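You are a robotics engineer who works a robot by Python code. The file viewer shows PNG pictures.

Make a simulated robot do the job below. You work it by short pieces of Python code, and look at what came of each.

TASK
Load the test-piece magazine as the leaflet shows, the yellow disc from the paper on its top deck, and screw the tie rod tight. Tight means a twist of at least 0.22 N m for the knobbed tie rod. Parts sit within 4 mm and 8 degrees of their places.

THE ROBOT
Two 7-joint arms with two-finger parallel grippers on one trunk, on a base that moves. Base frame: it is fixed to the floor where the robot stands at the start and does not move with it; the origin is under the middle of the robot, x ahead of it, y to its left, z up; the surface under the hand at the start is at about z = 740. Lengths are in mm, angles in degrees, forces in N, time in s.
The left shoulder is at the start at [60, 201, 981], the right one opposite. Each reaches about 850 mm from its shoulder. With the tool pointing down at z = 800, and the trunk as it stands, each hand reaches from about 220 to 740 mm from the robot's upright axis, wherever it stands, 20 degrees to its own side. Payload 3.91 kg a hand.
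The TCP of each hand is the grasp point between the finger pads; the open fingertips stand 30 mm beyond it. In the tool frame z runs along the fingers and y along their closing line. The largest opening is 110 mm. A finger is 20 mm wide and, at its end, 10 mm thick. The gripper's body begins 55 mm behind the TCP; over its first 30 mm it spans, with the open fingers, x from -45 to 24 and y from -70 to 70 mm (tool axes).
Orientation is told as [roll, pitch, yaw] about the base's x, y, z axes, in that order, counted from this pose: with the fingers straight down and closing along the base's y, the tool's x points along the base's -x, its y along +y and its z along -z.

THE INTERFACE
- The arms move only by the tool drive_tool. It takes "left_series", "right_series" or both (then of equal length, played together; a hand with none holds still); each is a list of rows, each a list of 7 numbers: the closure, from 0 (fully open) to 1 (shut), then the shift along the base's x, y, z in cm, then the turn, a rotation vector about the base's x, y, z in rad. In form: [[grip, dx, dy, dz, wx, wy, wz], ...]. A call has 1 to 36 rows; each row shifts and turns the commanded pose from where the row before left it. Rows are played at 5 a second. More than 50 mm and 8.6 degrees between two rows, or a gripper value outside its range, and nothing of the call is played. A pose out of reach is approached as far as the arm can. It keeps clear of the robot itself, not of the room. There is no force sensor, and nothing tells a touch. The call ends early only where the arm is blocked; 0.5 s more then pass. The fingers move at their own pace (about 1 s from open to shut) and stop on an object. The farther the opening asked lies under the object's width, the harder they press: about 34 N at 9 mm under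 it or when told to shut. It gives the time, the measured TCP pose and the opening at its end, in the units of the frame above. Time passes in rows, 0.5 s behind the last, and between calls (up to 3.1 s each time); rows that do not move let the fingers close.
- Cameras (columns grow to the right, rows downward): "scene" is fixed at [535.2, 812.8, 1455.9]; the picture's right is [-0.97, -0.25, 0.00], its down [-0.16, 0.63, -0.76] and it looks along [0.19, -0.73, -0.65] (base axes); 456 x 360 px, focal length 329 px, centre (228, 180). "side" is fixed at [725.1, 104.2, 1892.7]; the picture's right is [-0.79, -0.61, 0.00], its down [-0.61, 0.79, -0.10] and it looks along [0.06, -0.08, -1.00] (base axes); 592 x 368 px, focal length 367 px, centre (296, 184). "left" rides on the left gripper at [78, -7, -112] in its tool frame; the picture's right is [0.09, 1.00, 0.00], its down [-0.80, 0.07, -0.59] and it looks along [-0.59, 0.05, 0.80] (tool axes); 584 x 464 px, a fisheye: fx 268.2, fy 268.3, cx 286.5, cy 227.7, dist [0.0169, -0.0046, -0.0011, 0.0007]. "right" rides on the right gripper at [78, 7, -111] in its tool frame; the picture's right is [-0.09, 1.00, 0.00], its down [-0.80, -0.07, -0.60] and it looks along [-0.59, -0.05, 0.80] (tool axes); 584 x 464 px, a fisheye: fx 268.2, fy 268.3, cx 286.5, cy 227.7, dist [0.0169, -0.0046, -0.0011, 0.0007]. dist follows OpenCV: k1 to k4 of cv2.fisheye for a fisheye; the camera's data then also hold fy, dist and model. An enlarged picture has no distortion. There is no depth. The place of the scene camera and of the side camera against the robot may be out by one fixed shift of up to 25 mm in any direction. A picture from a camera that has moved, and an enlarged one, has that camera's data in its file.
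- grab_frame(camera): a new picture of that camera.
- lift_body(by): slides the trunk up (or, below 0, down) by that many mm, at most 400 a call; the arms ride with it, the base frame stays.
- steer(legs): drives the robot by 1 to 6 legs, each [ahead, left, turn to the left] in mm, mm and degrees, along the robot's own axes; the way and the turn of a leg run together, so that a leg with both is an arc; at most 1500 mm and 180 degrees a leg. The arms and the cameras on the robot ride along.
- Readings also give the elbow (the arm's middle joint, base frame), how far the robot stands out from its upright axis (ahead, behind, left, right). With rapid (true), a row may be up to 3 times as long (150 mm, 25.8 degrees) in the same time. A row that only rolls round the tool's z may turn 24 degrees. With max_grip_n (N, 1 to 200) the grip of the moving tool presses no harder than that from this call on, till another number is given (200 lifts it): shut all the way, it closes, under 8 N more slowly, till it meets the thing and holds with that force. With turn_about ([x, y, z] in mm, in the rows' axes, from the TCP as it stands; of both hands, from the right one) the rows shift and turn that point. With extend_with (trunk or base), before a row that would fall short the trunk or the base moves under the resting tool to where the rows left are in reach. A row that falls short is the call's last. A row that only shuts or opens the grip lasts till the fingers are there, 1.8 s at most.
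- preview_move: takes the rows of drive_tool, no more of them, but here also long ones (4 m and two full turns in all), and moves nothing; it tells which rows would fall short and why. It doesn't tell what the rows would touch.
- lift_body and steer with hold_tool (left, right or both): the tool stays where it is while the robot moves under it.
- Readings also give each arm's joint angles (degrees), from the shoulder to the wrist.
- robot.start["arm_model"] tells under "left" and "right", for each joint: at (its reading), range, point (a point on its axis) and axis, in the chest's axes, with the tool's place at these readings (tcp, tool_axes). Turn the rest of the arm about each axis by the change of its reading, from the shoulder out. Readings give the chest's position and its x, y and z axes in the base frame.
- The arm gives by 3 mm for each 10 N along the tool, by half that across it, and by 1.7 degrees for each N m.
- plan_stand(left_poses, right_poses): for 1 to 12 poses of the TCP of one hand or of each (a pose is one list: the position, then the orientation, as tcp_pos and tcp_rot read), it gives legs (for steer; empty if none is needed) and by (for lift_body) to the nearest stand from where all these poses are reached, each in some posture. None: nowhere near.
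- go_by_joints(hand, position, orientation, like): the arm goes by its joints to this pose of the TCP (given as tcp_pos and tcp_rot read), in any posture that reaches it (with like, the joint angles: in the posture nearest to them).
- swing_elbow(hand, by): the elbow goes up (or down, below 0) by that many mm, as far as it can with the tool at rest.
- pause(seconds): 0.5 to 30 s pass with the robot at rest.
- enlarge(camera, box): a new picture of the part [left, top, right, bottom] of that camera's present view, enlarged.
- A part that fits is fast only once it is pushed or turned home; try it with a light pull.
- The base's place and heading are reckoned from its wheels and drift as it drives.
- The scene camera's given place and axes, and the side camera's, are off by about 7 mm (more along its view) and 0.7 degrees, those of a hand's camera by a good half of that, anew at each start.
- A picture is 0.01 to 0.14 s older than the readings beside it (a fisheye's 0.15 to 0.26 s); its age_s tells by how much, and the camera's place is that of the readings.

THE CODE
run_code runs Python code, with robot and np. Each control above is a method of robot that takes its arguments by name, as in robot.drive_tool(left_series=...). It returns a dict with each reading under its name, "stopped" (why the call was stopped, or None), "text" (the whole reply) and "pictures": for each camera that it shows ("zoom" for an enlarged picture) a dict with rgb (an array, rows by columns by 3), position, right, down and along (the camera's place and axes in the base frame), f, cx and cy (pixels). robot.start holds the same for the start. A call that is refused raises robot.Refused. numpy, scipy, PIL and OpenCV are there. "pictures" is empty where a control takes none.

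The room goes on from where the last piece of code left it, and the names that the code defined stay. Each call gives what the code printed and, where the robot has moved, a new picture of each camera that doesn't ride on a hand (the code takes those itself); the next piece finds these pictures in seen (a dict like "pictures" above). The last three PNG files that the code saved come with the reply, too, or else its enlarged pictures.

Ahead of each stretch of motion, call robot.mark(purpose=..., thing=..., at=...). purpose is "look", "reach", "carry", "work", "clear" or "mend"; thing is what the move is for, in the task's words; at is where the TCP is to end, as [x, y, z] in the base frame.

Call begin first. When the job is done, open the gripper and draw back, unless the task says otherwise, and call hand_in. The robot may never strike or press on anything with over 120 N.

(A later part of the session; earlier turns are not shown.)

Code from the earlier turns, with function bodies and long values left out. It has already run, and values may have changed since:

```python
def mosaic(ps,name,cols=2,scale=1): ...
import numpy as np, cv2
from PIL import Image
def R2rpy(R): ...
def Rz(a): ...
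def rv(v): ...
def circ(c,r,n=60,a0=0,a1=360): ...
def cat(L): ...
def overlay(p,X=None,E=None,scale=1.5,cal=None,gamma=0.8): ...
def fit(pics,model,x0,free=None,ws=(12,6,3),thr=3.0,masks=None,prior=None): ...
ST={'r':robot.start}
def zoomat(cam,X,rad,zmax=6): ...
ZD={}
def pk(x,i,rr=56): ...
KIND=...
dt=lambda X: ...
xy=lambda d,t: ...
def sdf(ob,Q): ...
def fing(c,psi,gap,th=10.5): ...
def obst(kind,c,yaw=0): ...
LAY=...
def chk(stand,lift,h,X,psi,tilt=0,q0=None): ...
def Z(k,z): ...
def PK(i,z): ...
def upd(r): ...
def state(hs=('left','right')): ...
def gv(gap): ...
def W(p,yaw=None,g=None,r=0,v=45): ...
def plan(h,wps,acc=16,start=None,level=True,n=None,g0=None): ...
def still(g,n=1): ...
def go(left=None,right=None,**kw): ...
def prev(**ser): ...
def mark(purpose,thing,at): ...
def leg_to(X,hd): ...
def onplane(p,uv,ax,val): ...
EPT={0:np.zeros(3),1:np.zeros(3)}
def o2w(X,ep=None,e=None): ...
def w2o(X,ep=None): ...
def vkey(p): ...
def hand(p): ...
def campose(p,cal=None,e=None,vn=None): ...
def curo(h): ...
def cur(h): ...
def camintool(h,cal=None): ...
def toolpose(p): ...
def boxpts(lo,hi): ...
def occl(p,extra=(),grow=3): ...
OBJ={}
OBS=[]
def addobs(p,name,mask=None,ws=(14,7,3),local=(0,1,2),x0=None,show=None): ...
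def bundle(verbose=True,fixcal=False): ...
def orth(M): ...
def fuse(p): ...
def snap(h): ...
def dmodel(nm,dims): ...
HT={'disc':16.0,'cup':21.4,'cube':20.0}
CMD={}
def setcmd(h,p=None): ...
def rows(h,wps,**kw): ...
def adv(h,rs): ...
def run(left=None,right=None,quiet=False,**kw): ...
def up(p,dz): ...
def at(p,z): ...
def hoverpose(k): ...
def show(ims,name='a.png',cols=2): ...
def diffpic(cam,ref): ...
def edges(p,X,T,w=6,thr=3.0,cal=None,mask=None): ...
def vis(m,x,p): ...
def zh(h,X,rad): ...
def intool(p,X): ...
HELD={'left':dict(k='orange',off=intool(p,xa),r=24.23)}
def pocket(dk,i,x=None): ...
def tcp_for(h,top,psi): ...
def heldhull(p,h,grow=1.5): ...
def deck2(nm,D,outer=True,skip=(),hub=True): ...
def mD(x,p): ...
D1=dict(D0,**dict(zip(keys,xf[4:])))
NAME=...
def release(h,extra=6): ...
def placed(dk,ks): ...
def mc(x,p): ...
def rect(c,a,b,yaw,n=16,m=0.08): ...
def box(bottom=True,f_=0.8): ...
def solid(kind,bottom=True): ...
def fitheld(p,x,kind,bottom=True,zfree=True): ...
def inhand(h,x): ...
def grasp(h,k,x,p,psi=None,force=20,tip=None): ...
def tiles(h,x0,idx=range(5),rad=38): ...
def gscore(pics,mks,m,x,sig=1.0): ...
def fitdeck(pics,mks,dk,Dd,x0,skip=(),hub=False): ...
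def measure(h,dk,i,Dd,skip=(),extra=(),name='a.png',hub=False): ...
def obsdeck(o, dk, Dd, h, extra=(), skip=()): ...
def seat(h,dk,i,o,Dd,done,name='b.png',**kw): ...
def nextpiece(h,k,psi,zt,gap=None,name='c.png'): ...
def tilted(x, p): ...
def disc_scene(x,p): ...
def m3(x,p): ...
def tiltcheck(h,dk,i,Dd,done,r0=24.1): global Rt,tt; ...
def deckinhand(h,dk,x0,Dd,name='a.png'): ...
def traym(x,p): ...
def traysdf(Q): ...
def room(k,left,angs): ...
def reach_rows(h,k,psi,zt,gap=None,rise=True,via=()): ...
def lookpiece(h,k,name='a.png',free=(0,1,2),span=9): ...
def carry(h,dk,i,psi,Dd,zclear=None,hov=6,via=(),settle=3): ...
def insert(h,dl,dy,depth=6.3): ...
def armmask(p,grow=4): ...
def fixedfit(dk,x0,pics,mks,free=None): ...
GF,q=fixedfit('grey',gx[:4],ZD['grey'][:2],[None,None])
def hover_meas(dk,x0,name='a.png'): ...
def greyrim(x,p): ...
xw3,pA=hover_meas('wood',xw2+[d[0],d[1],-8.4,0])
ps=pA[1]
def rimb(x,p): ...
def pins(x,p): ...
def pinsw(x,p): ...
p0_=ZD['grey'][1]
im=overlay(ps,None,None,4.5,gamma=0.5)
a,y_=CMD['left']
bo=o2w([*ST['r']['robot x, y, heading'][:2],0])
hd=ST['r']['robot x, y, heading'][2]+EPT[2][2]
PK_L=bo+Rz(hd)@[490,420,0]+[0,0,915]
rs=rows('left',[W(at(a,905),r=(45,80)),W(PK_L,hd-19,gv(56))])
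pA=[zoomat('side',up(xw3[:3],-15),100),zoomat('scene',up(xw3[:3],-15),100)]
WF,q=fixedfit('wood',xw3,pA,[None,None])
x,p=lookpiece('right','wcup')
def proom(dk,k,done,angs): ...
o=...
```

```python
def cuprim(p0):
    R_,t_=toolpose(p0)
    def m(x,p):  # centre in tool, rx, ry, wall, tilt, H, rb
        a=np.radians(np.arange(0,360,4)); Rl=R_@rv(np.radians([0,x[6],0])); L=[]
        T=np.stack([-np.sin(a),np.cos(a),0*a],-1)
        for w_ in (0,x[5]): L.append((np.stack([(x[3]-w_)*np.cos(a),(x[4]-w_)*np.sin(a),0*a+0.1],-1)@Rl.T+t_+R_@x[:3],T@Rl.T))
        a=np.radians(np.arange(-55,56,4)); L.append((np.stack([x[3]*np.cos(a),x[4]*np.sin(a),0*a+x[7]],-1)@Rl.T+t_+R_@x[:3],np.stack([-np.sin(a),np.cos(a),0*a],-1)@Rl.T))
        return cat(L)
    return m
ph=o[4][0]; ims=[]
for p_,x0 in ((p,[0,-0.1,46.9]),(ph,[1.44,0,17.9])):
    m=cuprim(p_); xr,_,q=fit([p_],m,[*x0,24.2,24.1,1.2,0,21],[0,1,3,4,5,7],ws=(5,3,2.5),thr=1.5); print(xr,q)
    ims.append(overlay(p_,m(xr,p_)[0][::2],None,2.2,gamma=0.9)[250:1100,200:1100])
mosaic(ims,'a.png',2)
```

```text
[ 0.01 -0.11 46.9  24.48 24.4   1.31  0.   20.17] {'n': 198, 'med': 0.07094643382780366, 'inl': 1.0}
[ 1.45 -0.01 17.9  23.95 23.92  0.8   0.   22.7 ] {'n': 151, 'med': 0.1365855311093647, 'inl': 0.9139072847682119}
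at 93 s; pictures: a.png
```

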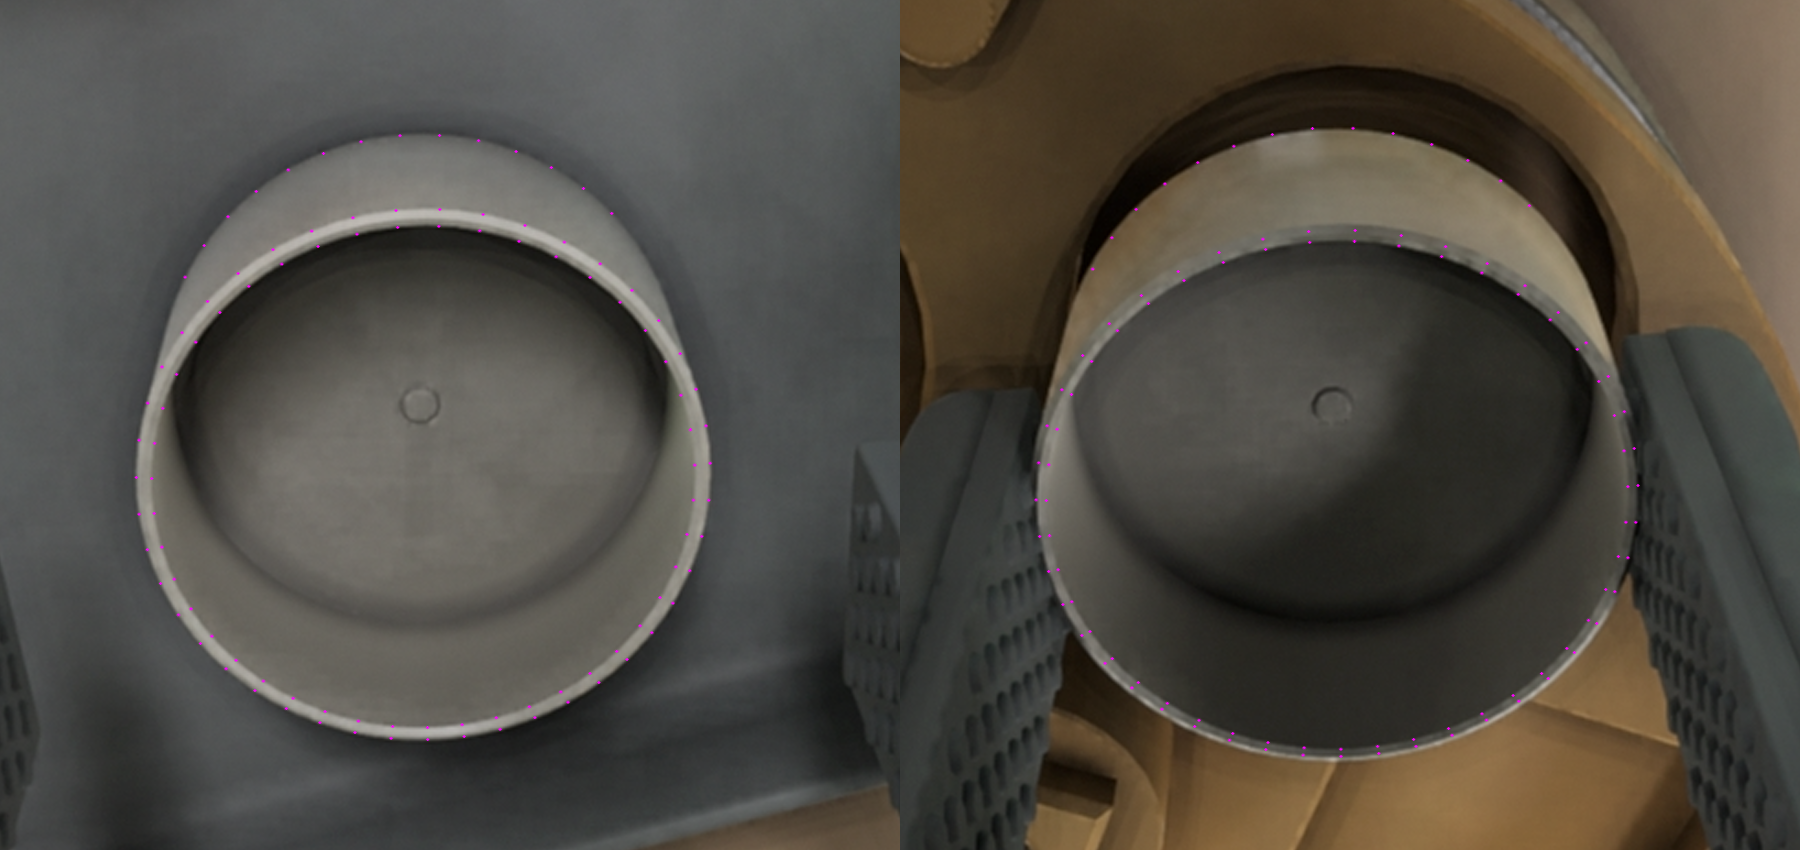

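```python
def measure(h,dk,i,Dd,skip=(),extra=(),name='a.png',hub=False):
    H_=HELD[h]; kind=KIND[H_['k']]; x0=OBJ[dk]['x'][:4]
    f=snap(h); f['tm']=ST['r']['time']; R,t=toolpose(f); c=t+R@H_['off']
    ph=zh(h,up(c,-8),46)
    x0p=np.array([*c,H_['r'],R2rpy(R)[2]+H_.get('yaw',0)]+H_.get('rest',[])); bt=H_.get('bottom',True)
    xa,qa,ms=fitheld(ph,x0p,kind,bt,False); H_['now']=intool(ph,xa)
    pics=[ph]+tiles(h,x0,[j for j in range(5) if j!=i])
    mk=[occl(p,[heldhull(p,h)]+list(extra)) for p in pics]
    xd,qd,m2=fitdeck(pics,mk,dk,Dd,x0,skip,hub)
    pc=pk(xd,i,Dd['ring']); dl=pc-up(xa[:3],-HT[kind]); dy=((xd[3]-72*i-xa[4])+45)%90-45 if kind=='cube' else 0
    print('piece in tool',H_['now'],'inl %.2f'%qa['inl'],'| deck',xd,qd['n'],'med %.2f'%qd['med'],'| DELTA',dl,'dyaw %.2f'%dy)
    big=overlay(ph,np.vstack([vis(ms,xa,ph),m2(xd,ph)[0]]),None,1.2); sm=[cv2.resize(overlay(p,m2(xd,p)[0],None,1.0),(350,350),interpolation=cv2.INTER_AREA) for p in pics[1:]]
    sm+=[np.zeros((350,350,3),np.uint8)]*(4-len(sm))
    Image.fromarray(np.hstack([cv2.resize(big,(700,700)),np.vstack([np.hstack(sm[:2]),np.hstack(sm[2:4])])])).save(name)
    return dl,dy,xd,xa,pics
def seat2(h,dk,i,o,Dd,done):
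    ex=placed(dk,done); k=HELD[h]['k']; dl,dy=o[0],o[1]
    if np.hypot(*dl[:2])>0.7:
        n=np.hypot(*dl[:2]); g_=max(n-0.5,0.5*n)/n; a,y=CMD[h]; T1=a+[dl[0]*g_,dl[1]*g_,min(dl[2]+1.6,0)]
        mark('carry',NAME[k],T1); run(**{h:rows(h,[W(T1,y+dy,v=3)],acc=4)+still(1,2)},quiet=True)
        o=measure(h,dk,i,Dd,extra=ex,name='a.png'); dl,dy=o[0],o[1]
        if np.hypot(*dl[:2])>2.2: print('still off'); return False,o
    n=np.hypot(*dl[:2]); g_=max(n-0.5,0.3*n)/n
    insert(h,np.array([dl[0]*g_,dl[1]*g_,dl[2]]),dy if abs(dy)>0.4 else 0)
    o2=measure(h,dk,i,Dd,extra=ex,name='b.png')
    ok=np.hypot(*o2[0][:2])<1.9 and o2[0][2]>4.8 and abs(o2[1])<2.5
    print('SEATED' if ok else 'NOT SEATED'); return ok,o2
HELD['right']['off']=np.array([1.7,0,17.5]); HELD['right']['r']=24.27
ok,o2=seat2('right','wood',3,(np.array([-1.64,-1.45,-5.7]),0),D1,[])
```

```text
piece in tool [ 1.77 -0.04 17.5 ] inl 0.82 | deck [552.24  51.37 797.98  80.47] 297 med 0.17 | DELTA [-0.33 -1.43 -2.1 ] dyaw 0.00
right rows 6 cmd [511.34  12.86 830.21] 88.0 err [0.6  1.91 0.29] rot [-0.1   0.3  88.27] gap 47.4 t 95.7
piece in tool [ 2.03 -0.44 17.5 ] inl 0.86 | deck [551.35  51.33 798.57  80.51] 229 med 0.17 | DELTA [-0.07  0.91  6.83] dyaw 0.00
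SEATED
at 96 s; pictures: scene, side, a.png, b.png
```

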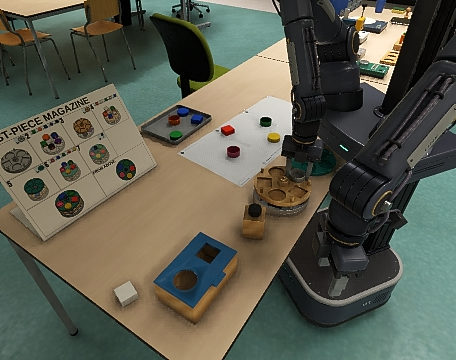

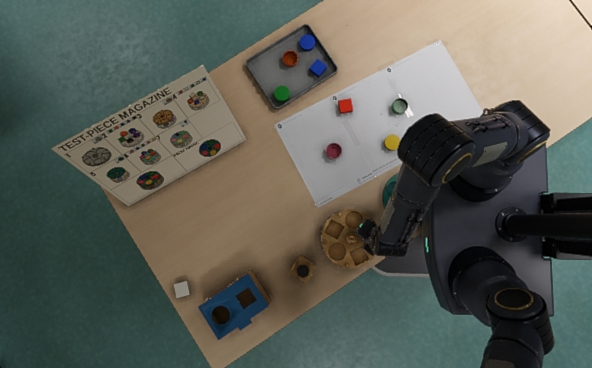

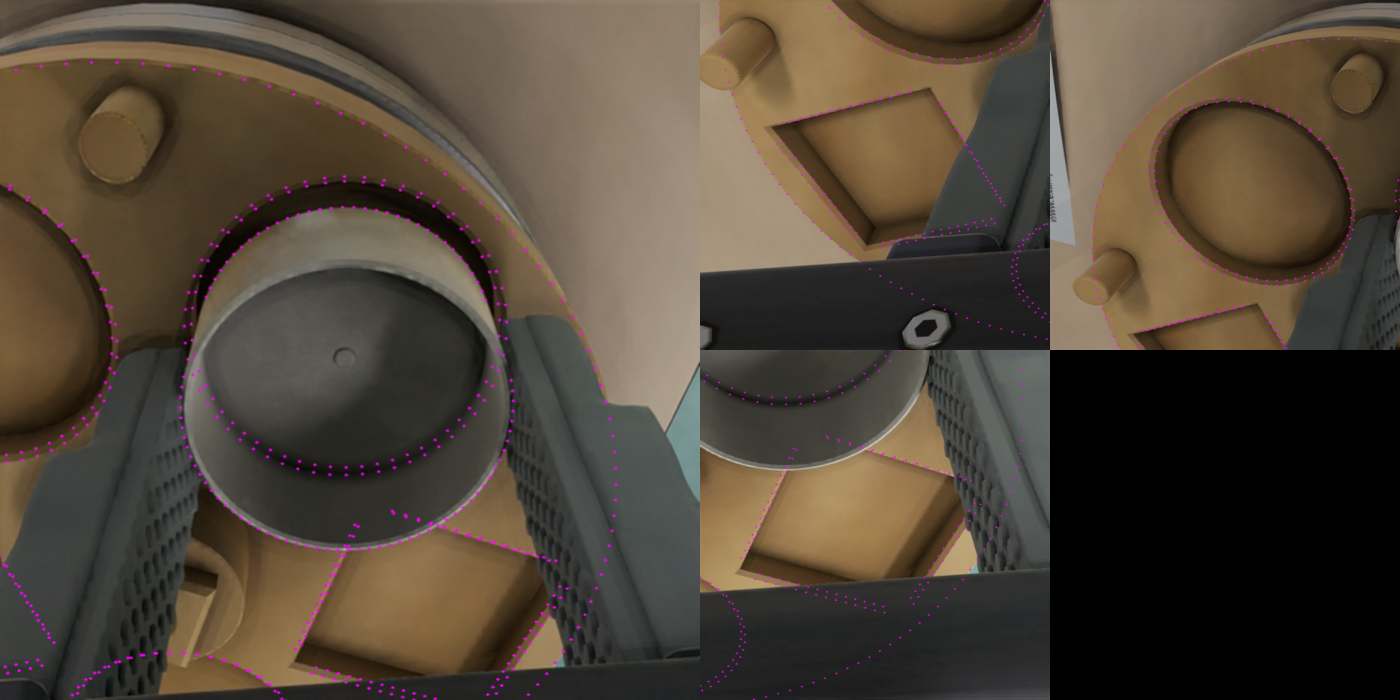

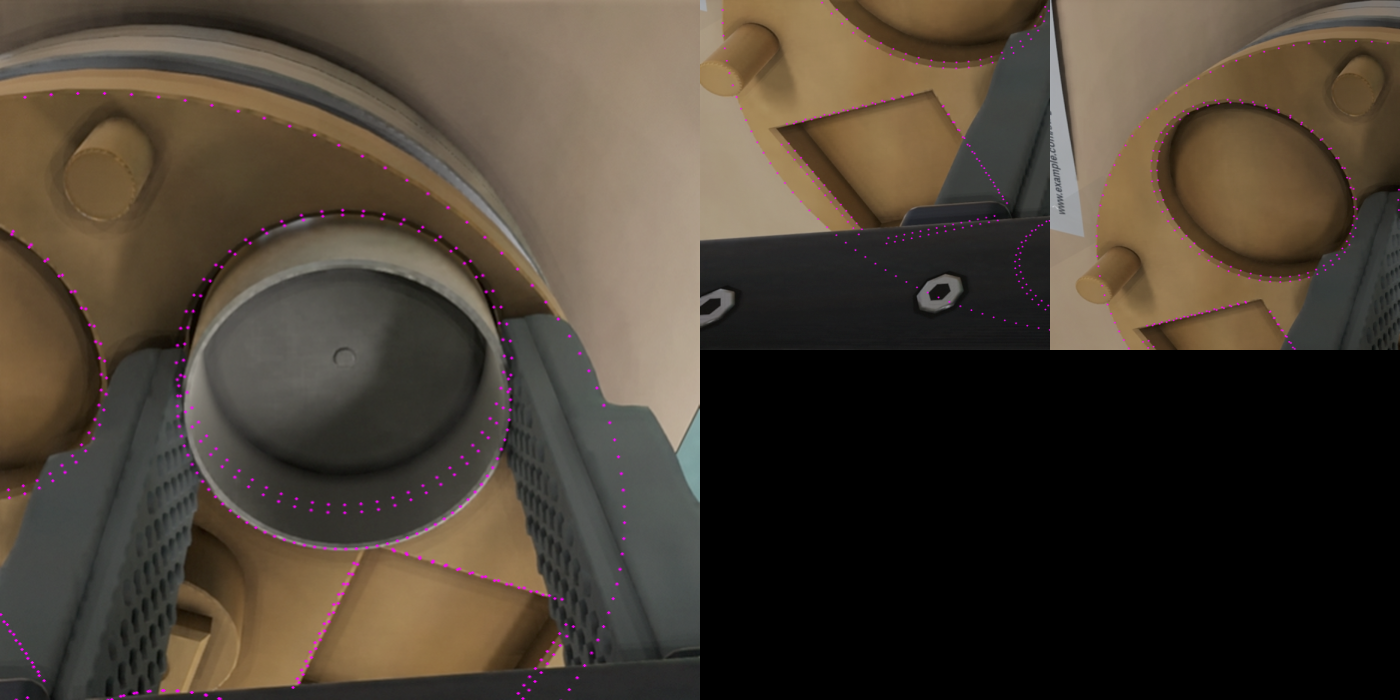

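```python
def seat2(h,dk,i,o,Dd,done,depth=6.2):
    ex=placed(dk,done); k=HELD[h]['k']; dl,dy=o[0],o[1]; n=np.hypot(*dl[:2])
    if n>4.5 or abs(dy)>3 or not(-12<dl[2]<-1): print('unexpected',dl,dy); return False,o
    g_=max(n-0.45,0.6*n)/n
    insert(h,np.array([dl[0]*g_,dl[1]*g_,dl[2]]),dy if abs(dy)>0.3 else 0,depth)
    o2=measure(h,dk,i,Dd,extra=ex,name='b.png')
    ok=np.hypot(*o2[0][:2])<1.9 and o2[0][2]>depth-1.4 and abs(o2[1])<2.5 and np.linalg.norm(HELD[h]['now']-HELD[h]['off'])<1.0
    print('SEATED' if ok else 'NOT SEATED'); return ok,o2
release('right',5)
x,p=nextpiece('right','gdisc',-20,885,gap=59,name='a.png')
```

```text
right rows 1 cmd [511.34  12.86 830.21] 88.0 err [0.5  2.11 0.09] rot [ 0.    0.2  88.27] gap 53.2 t 96.5
right rows 21 cmd [ 988.99 -183.14  807.1 ] -20.0 err [-1.92 -0.34 -1.  ] rot [  0.    -0.1  -20.13] gap 59.3 t 101.6
gdisc seen [ 988.02 -184.23  760.67   24.44    0.  ] was [ 988.99 -183.14  759.1    24.44    0.  ] {'n': 95, 'med': 0.1366859005890469, 'inl': 0.9789473684210527} in tool [-1.66 -0.22 45.33]
at 102 s; pictures: scene, side, a.png
```

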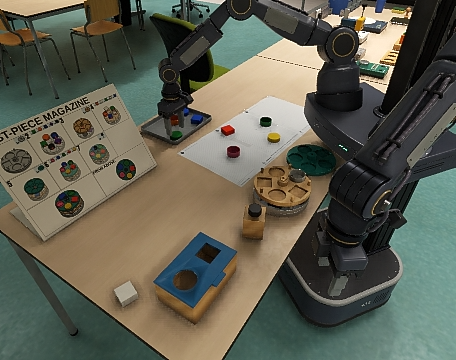

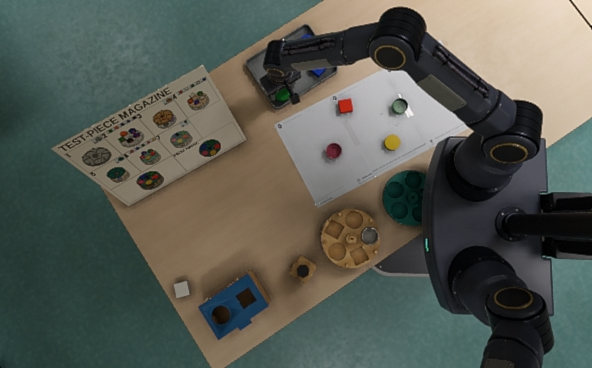

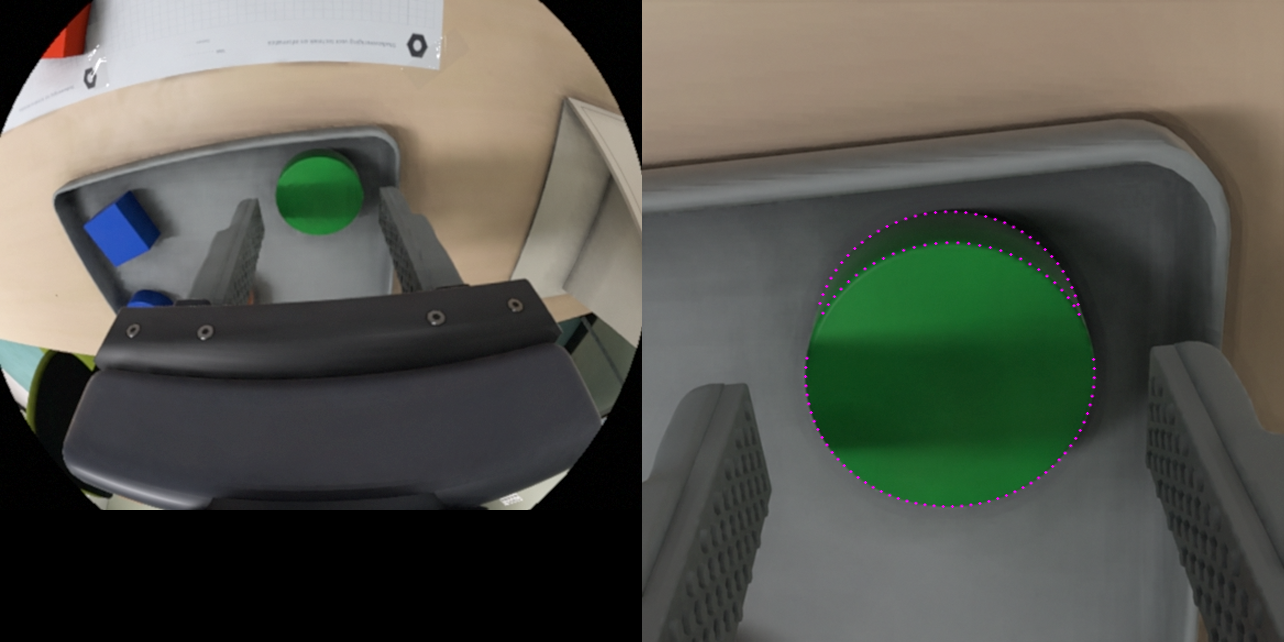

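```python
addobs(p,'gdisc',ws=(6,3))
if grasp('right','gdisc',x,p,force=30,tip=7.3):
    HELD['right']['r']=24.33; inhand('right',np.array([*x[:3],24.33,0]))
    carry('right','wood',2,-20,D1)
    o=measure('right','wood',2,D1,extra=placed('wood',['wcup']))
```

```text
right rows 5 cmd [ 988.02 -184.23  781.97] -20.17 err [0.95 0.06 1.03] rot [ -0.1    0.   -20.13] gap 48.1 t 103.3
held {'k': 'gdisc', 'off': array([ 1.38, -0.02, 22.31]), 'r': np.float64(24.443054911025335), 'yaw': 0, 'rest': []} {'n': 88, 'med': 0.20406900674277628, 'inl': 0.9659090909090909}
held {'k': 'gdisc', 'off': array([ 1.66,  0.04, 21.7 ]), 'r': 24.33, 'yaw': 0, 'rest': []} {'n': 88, 'med': 0.17013558402507561, 'inl': 0.9659090909090909}
right rows 19 cmd [577.92   2.46 841.11] -20.0 err [ 0.14 -0.11  0.49] rot [ -0.1    0.   -19.83] gap 47.7 t 107.8
piece in tool [ 1.71  0.01 21.7 ] inl 0.93 | deck [551.05  50.36 797.58  80.42] 348 med 0.19 | DELTA [-1.33 -1.71 -6.69] dyaw 0.00
at 108 s; pictures: scene, side, b.png, a.png
```

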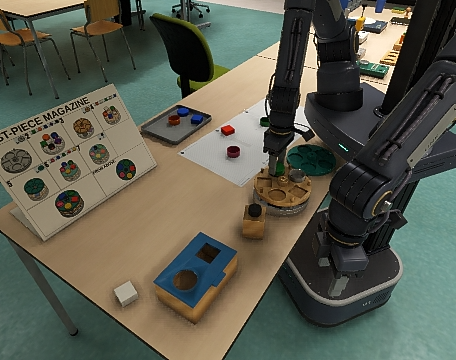

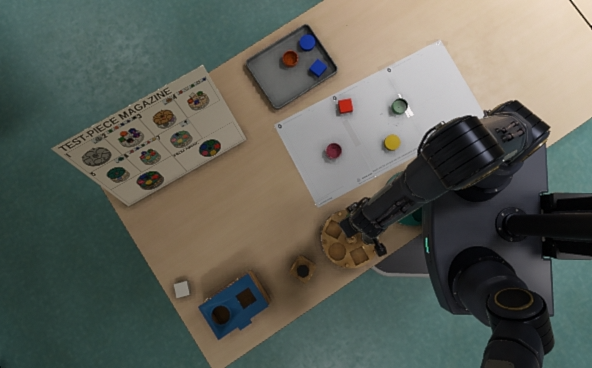

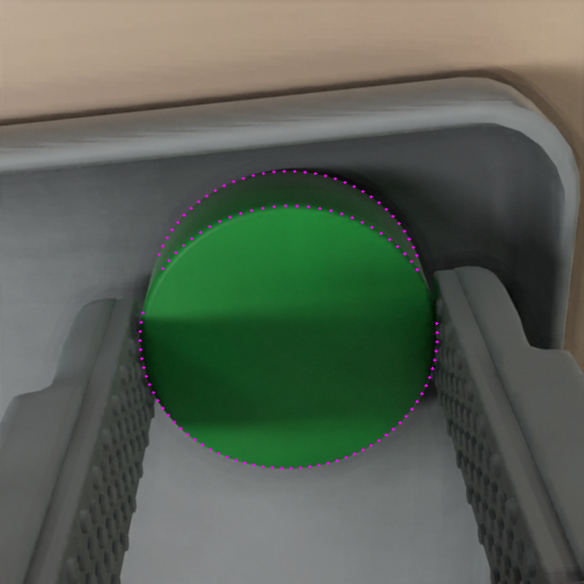

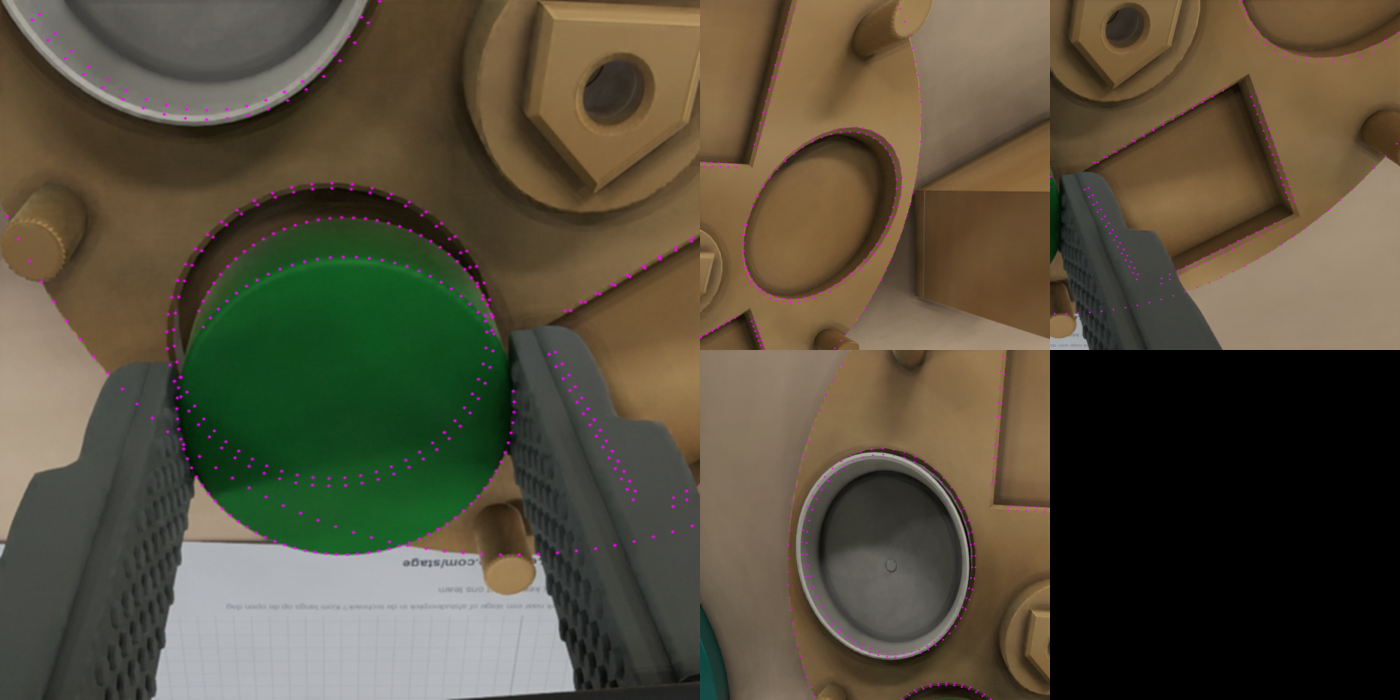

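```python
ok,o2=seat2('right','wood',2,o,D1,['wcup'],depth=5.7)
if ok:
    release('right',5); x,p=nextpiece('right','ocup',37,885,name='a.png')
```

```text
right rows 7 cmd [576.86   1.1  828.72] -20.0 err [ 0.4  -0.25 -0.02] rot [ -0.1    0.   -19.83] gap 47.7 t 109.3
piece in tool [ 1.7  -0.03 21.7 ] inl 0.94 | deck [551.73  51.08 797.9   80.57] 334 med 0.15 | DELTA [0.39 0.71 6.44] dyaw 0.00
SEATED
right rows 1 cmd [576.86   1.1  828.72] -20.0 err [ 0.9  -0.05 -0.52] rot [ -0.2    0.   -19.83] gap 53.1 t 110.1
right rows 20 cmd [1035.96 -287.81  812.5 ] 37.0 err [-0.57 -1.11 -0.5 ] rot [-0.1   0.1  36.77] gap 64.1 t 114.8
ocup seen [1036.16 -289.97  766.29   24.18    0.  ] was [1035.96 -287.81  764.5    24.18    0.  ] {'n': 73, 'med': 0.1307050177078357, 'inl': 1.0} in tool [ 0.33 -0.67 45.86]
at 115 s; pictures: scene, side, b.png, a.png
```

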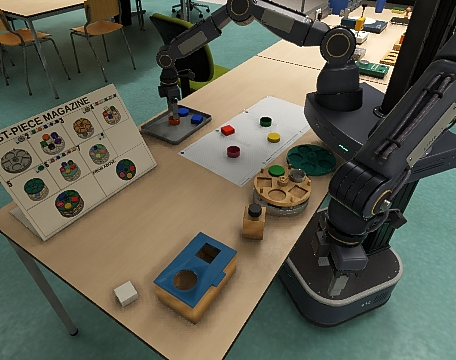

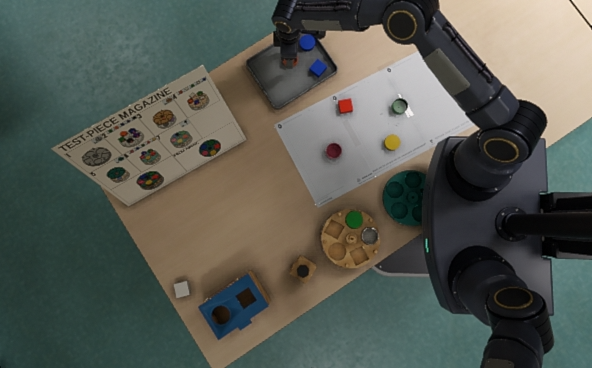

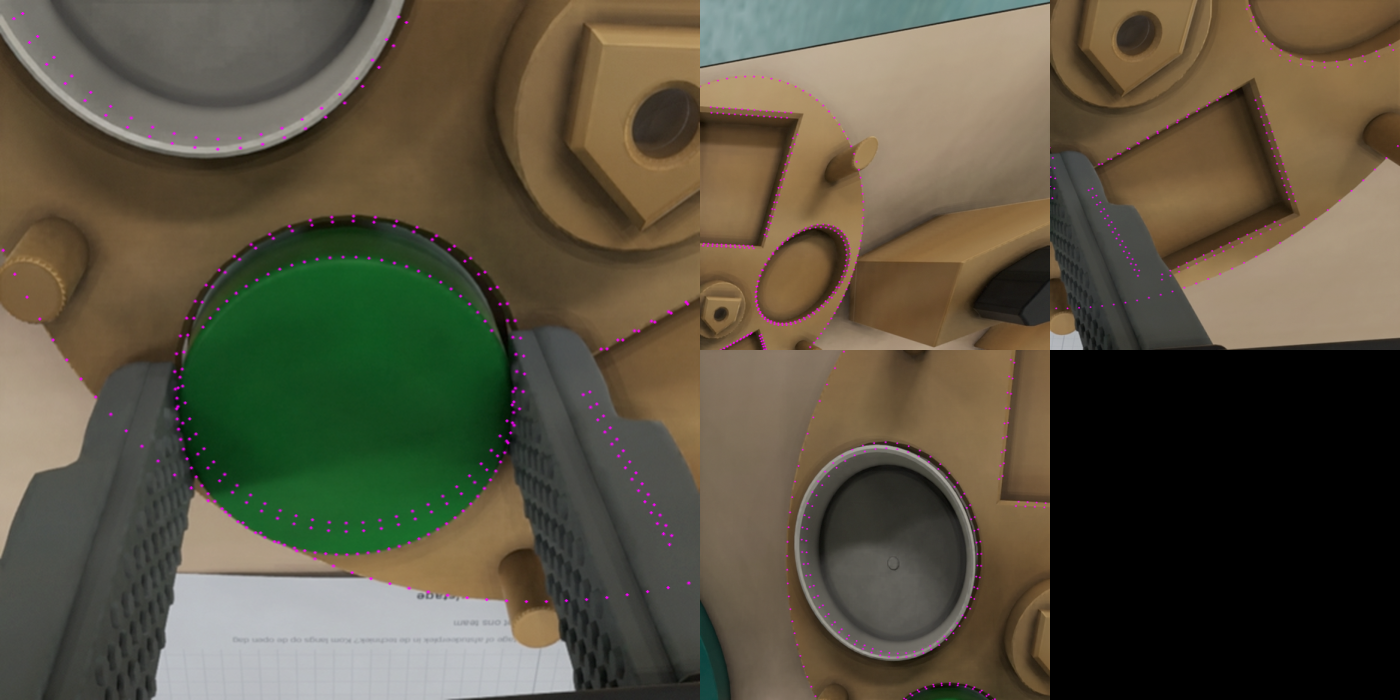

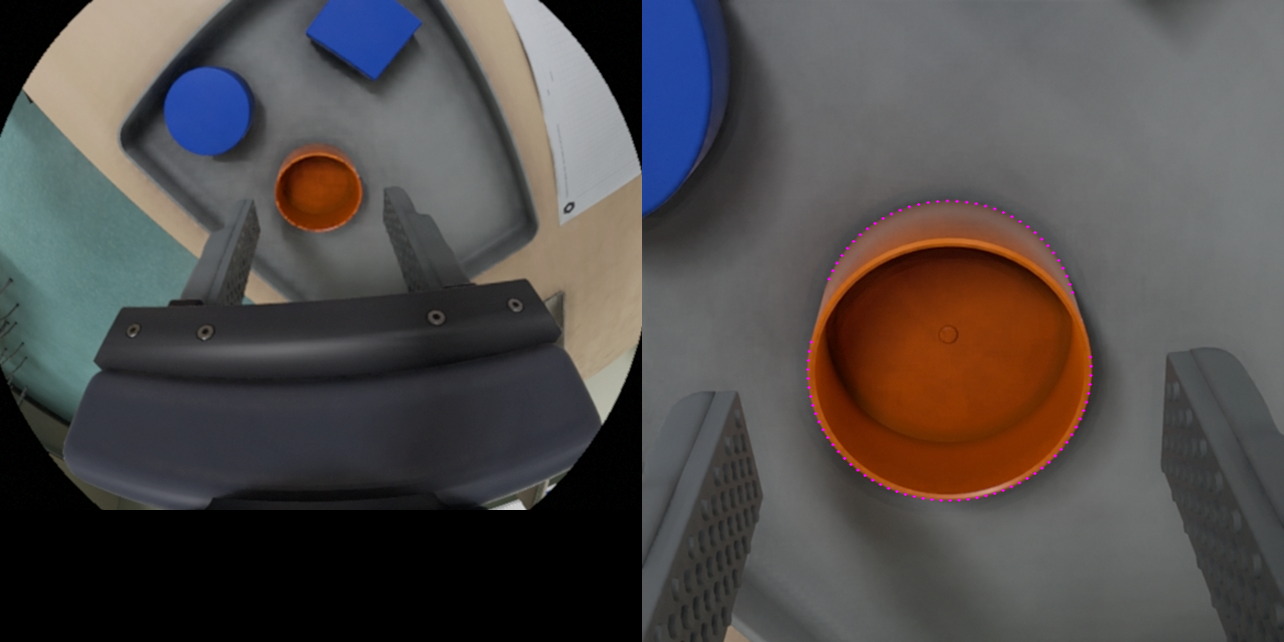

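```python
OBJ['wood']['x'][:4]+=[-0.7,-1.2,0.3,-0.15]
if grasp('right','ocup',x,p,force=28):
    carry('right','wood',0,37,D1)
    o=measure('right','wood',0,D1,extra=placed('wood',['wcup','gdisc']))
```

```text
right rows 6 cmd [1036.16 -289.97  784.89] 36.79 err [ 1.53 -0.25  0.71] rot [-0.2   0.2  36.77] gap 47.0 t 117.2
held {'k': 'ocup', 'off': array([ 0.05, -0.05, 19.73]), 'r': np.float64(24.17594564258187), 'yaw': 0, 'rest': []} {'n': 76, 'med': 0.18322155680855146, 'inl': 0.9473684210526315}
right rows 23 cmd [560.07 104.96 844.84] 37.0 err [-0.14  2.56 -0.04] rot [ 0.1   0.1  37.27] gap 47.0 t 122.6
piece in tool [ 0.22  0.05 19.73] inl 0.94 | deck [551.58  52.23 797.6   80.59] 392 med 0.14 | DELTA [ 0.67 -1.2  -6.18] dyaw 0.00
at 123 s; pictures: scene, side, b.png, a.png
```

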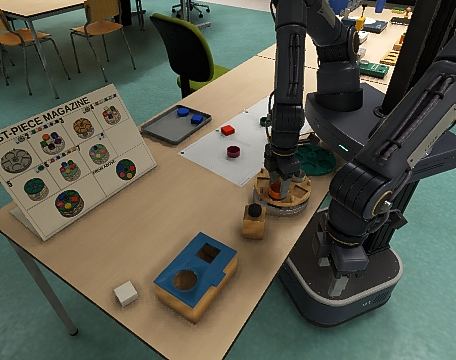

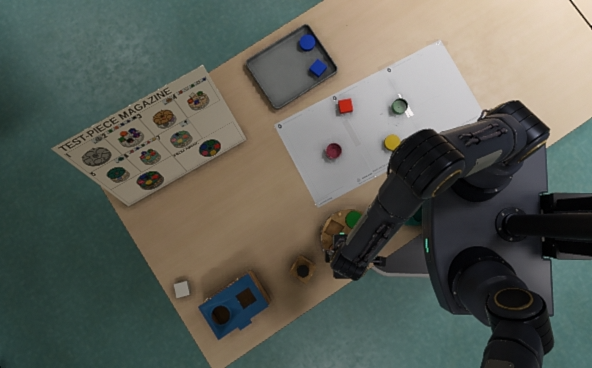

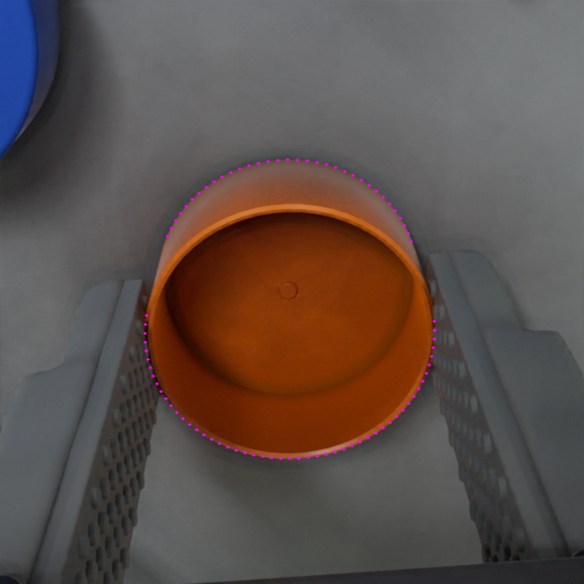

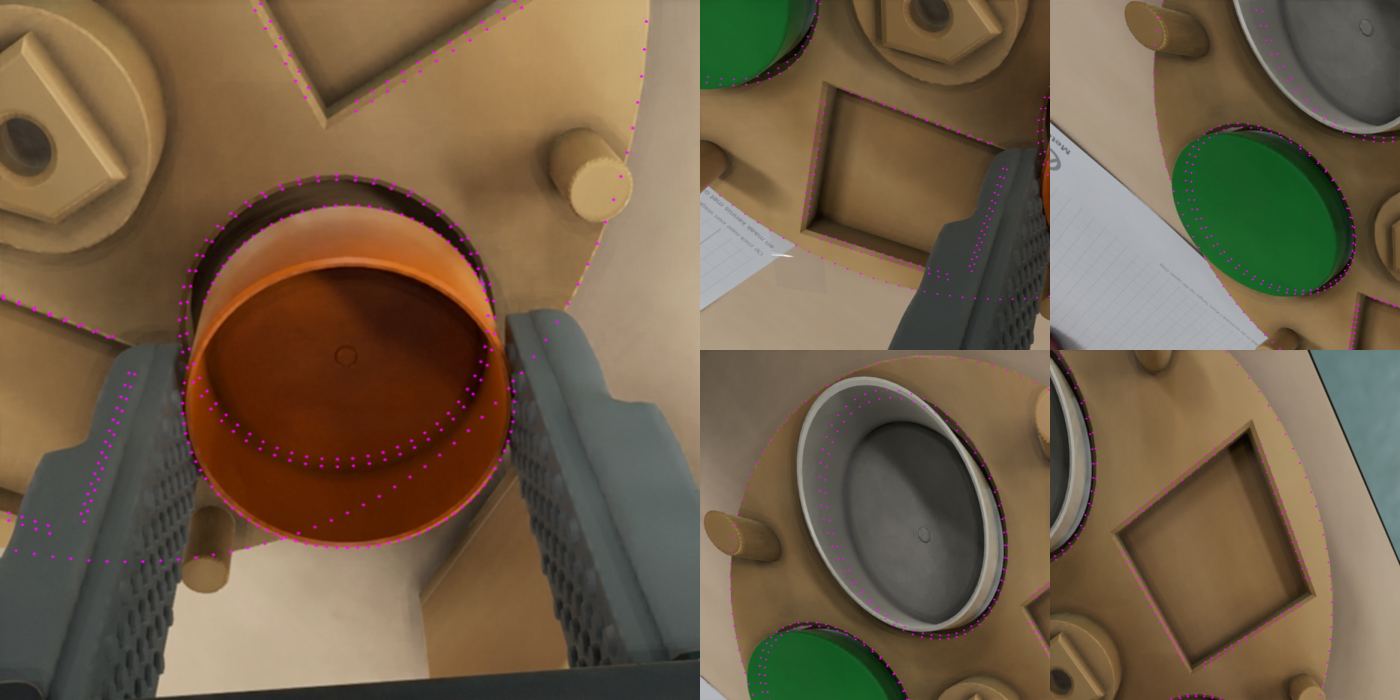

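```python
ok,o2=seat2('right','wood',0,o,D1,['wcup','gdisc'])
if ok:
    release('right',5); x,p=nextpiece('right','bcube',-2.8,885,gap=55,name='a.png')
```

```text
right rows 6 cmd [560.52 104.15 832.46] 37.0 err [0.51 1.27 0.64] rot [ 0.1   0.1  37.27] gap 47.0 t 123.9
piece in tool [ 1.36  0.33 19.73] inl 0.70 | deck [552.14  51.44 797.88  80.57] 337 med 0.15 | DELTA [1.35 0.93 5.91] dyaw 0.00
NOT SEATED
at 124 s; pictures: scene, side, b.png
```

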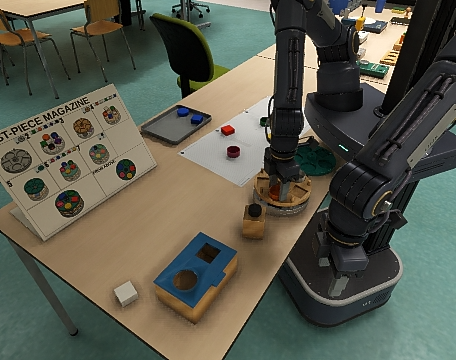

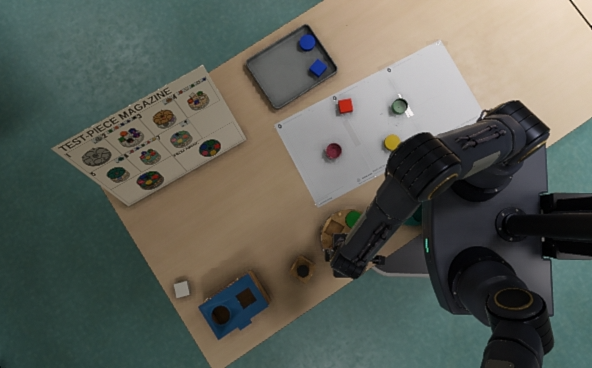

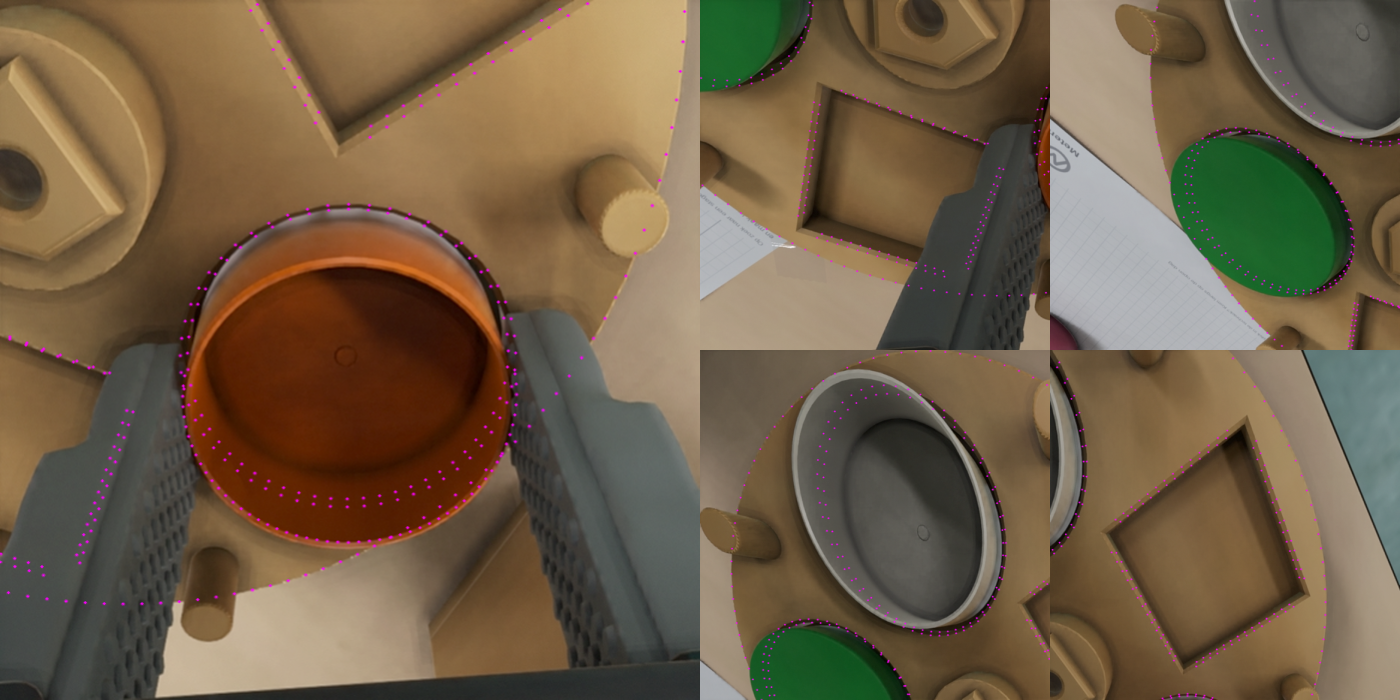

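```python
release('right',5); x,p=nextpiece('right','bcube',-2.8,885,gap=55,name='a.png')
```

```text
right rows 1 cmd [560.52 104.15 832.46] 37.0 err [0.91 1.57 0.84] rot [ 0.    0.2  37.27] gap 53.1 t 124.8
right rows 20 cmd [ 948.29 -318.33  811.58] -2.8 err [-0.07 -0.29  0.12] rot [ 0.3   0.   -3.03] gap 54.3 t 129.5
bcube seen [ 947.33 -318.    764.07   19.98   -3.02] was [ 948.29 -318.33  763.58   19.98   -2.78] {'n': 72, 'med': 0.09219405113211211, 'inl': 1.0} in tool [ 0.17  0.35 47.86]
at 130 s; pictures: scene, side, a.png
```

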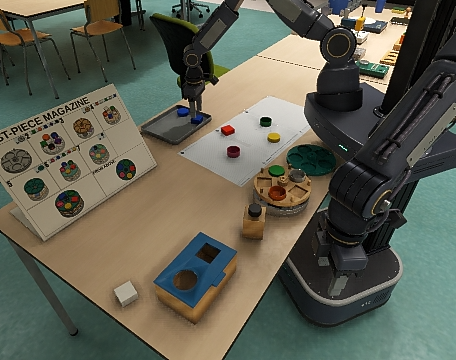

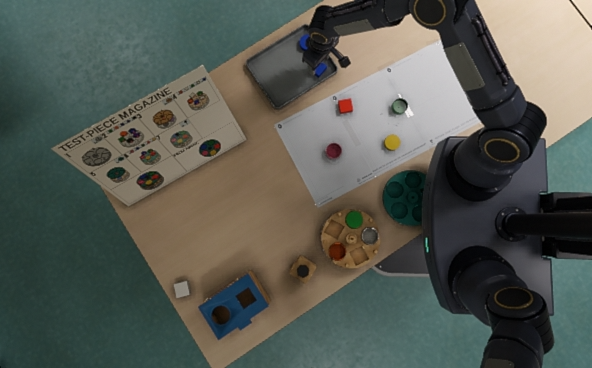

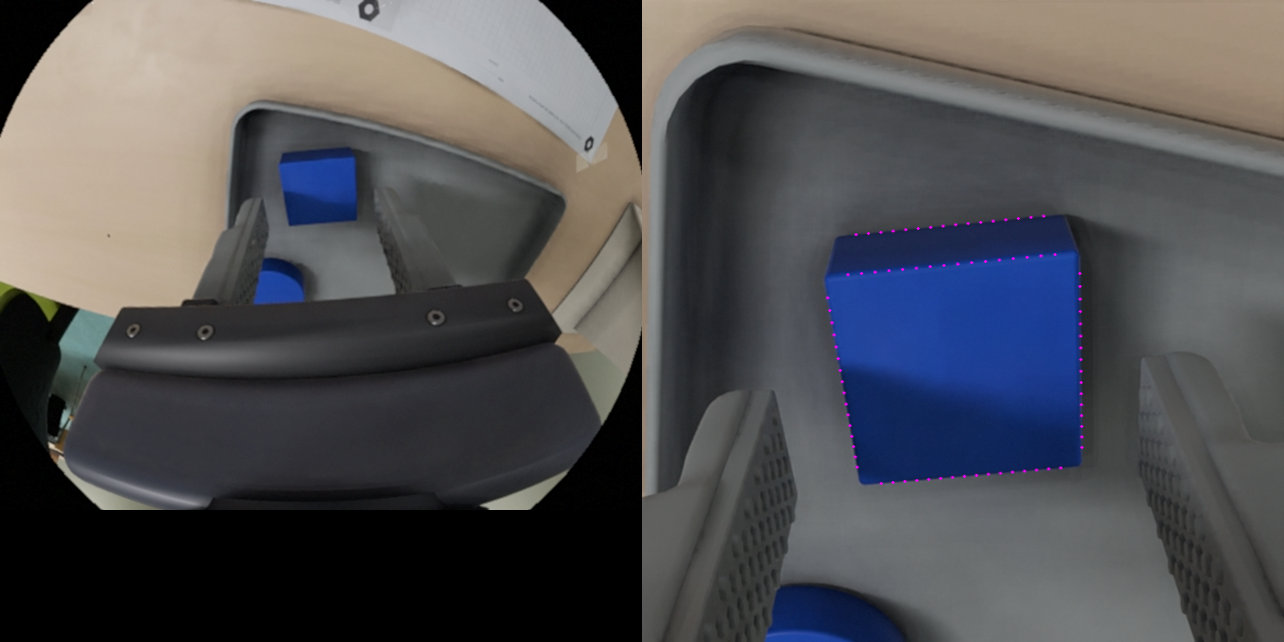

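```python
if grasp('right','bcube',x,p,force=30):
    carry('right','wood',4,-27,D1)
    o=measure('right','wood',4,D1,extra=placed('wood',['wcup','gdisc','ocup']))
```

```text
right rows 6 cmd [ 947.33 -318.    783.47] -3.02 err [-0.41  1.47 -0.07] rot [ 0.2   0.1  -3.03] gap 40.1 t 131.6
held {'k': 'bcube', 'off': array([-0.75, -0.02, 19.75]), 'r': np.float64(19.98), 'yaw': np.float64(0.10403401373950105), 'rest': [np.float64(20.62), np.float64(20.6)]} {'n': 72, 'med': 0.328045236604083, 'inl': 0.9722222222222222}
right rows 22 cmd [501.76  76.47 844.06] -27.57 err [-1.49  1.68  0.04] rot [  0.     0.1  -27.33] gap 40.1 t 136.7
piece in tool [-0.72 -0.07 19.75] inl 0.98 | deck [551.01  50.9  797.7   80.59] 94 med 0.14 | DELTA [ 1.3  -0.87 -6.33] dyaw -0.02
at 137 s; pictures: scene, side, b.png, a.png
```

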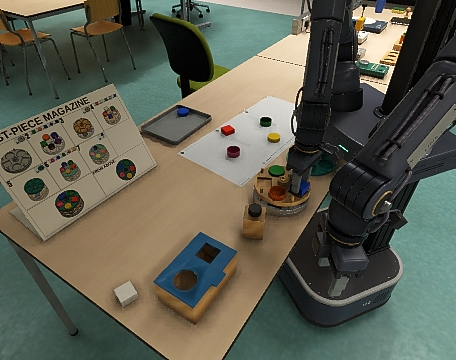

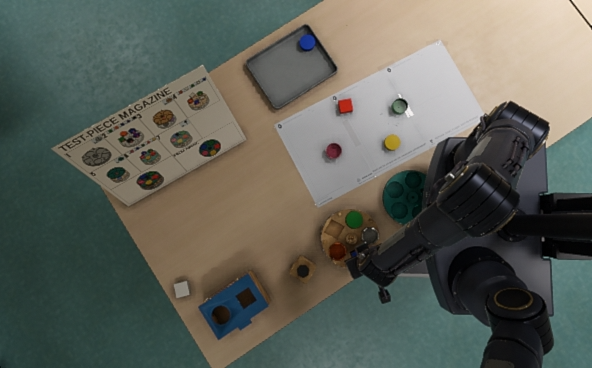

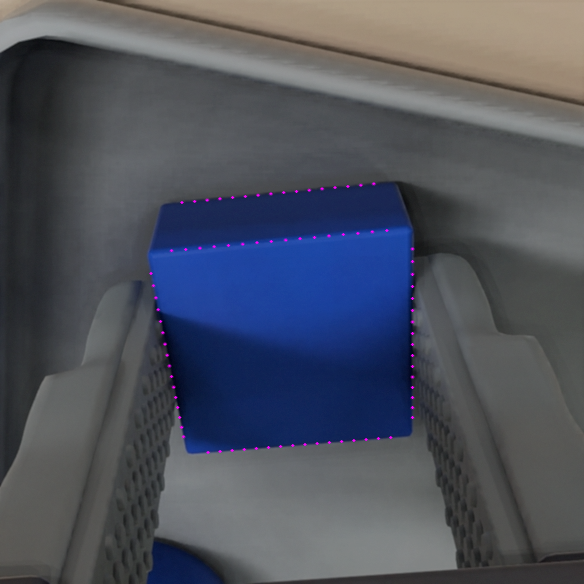

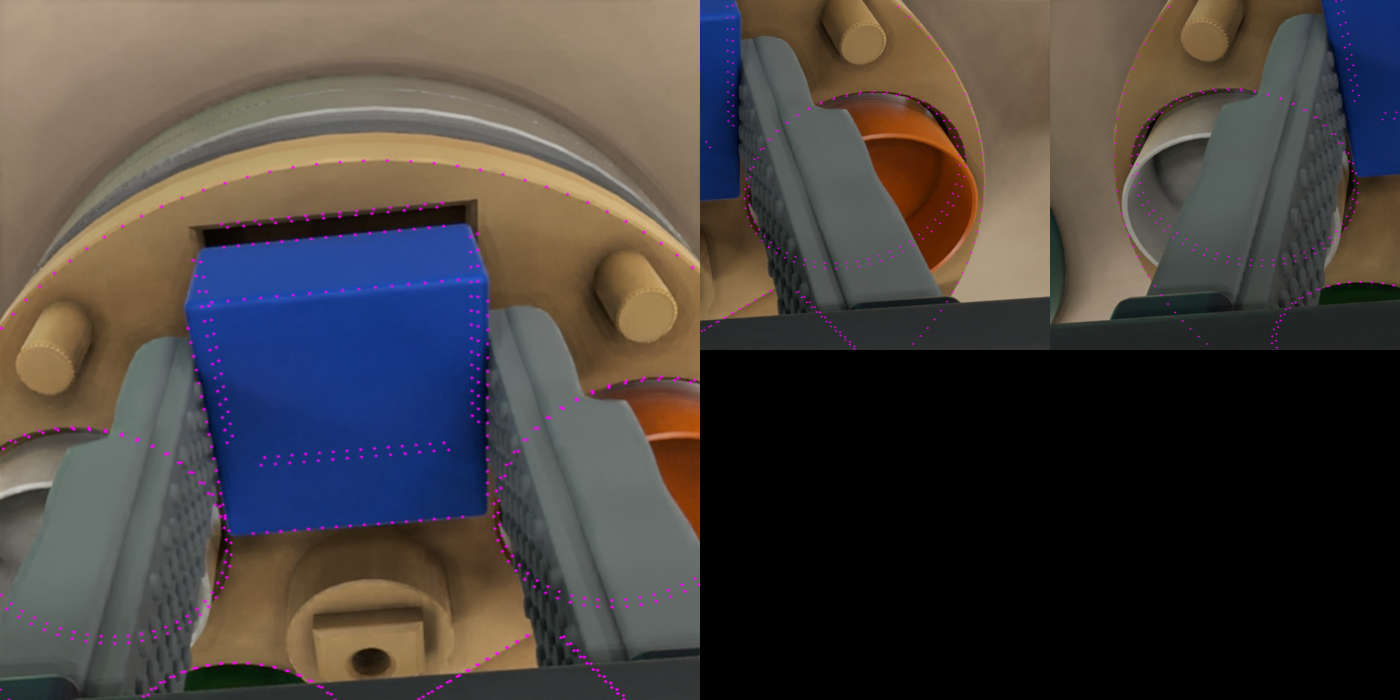

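```python
o=(o[0]*[0.8,0.8,1],)+o[1:]
ok,o2=seat2('right','wood',4,o,D1,['wcup','gdisc','ocup'])
if ok:
    release('right',5); x,p=nextpiece('right','bdisc',68,885,gap=62,name='a.png')
```

```text
right rows 6 cmd [502.43  76.03 831.54] -27.57 err [-1.26  0.83 -0.54] rot [ -0.1    0.1  -27.33] gap 40.1 t 138.0
piece in tool [-0.83 -0.01 19.75] inl 0.91 | deck [550.57  50.95 797.87  80.65] 86 med 0.15 | DELTA [ 0.1  -0.71  6.57] dyaw -0.20
SEATED
right rows 1 cmd [502.43  76.03 831.54] -27.57 err [ 0.44  3.03 -0.84] rot [ -0.1    0.   -27.33] gap 45.2 t 139.0
right rows 23 cmd [1027.32 -365.48  806.85] 68.0 err [-1.14 -1.56 -2.25] rot [ 0.2  -0.1  68.07] gap 62.2 t 144.3
bdisc seen [1025.94 -363.43  759.49   24.53    0.  ] was [1027.32 -365.48  758.85   24.53    0.  ] {'n': 91, 'med': 0.09191669662672769, 'inl': 1.0} in tool [-3.62  1.62 45.96]
at 144 s; pictures: scene, side, b.png, a.png
```

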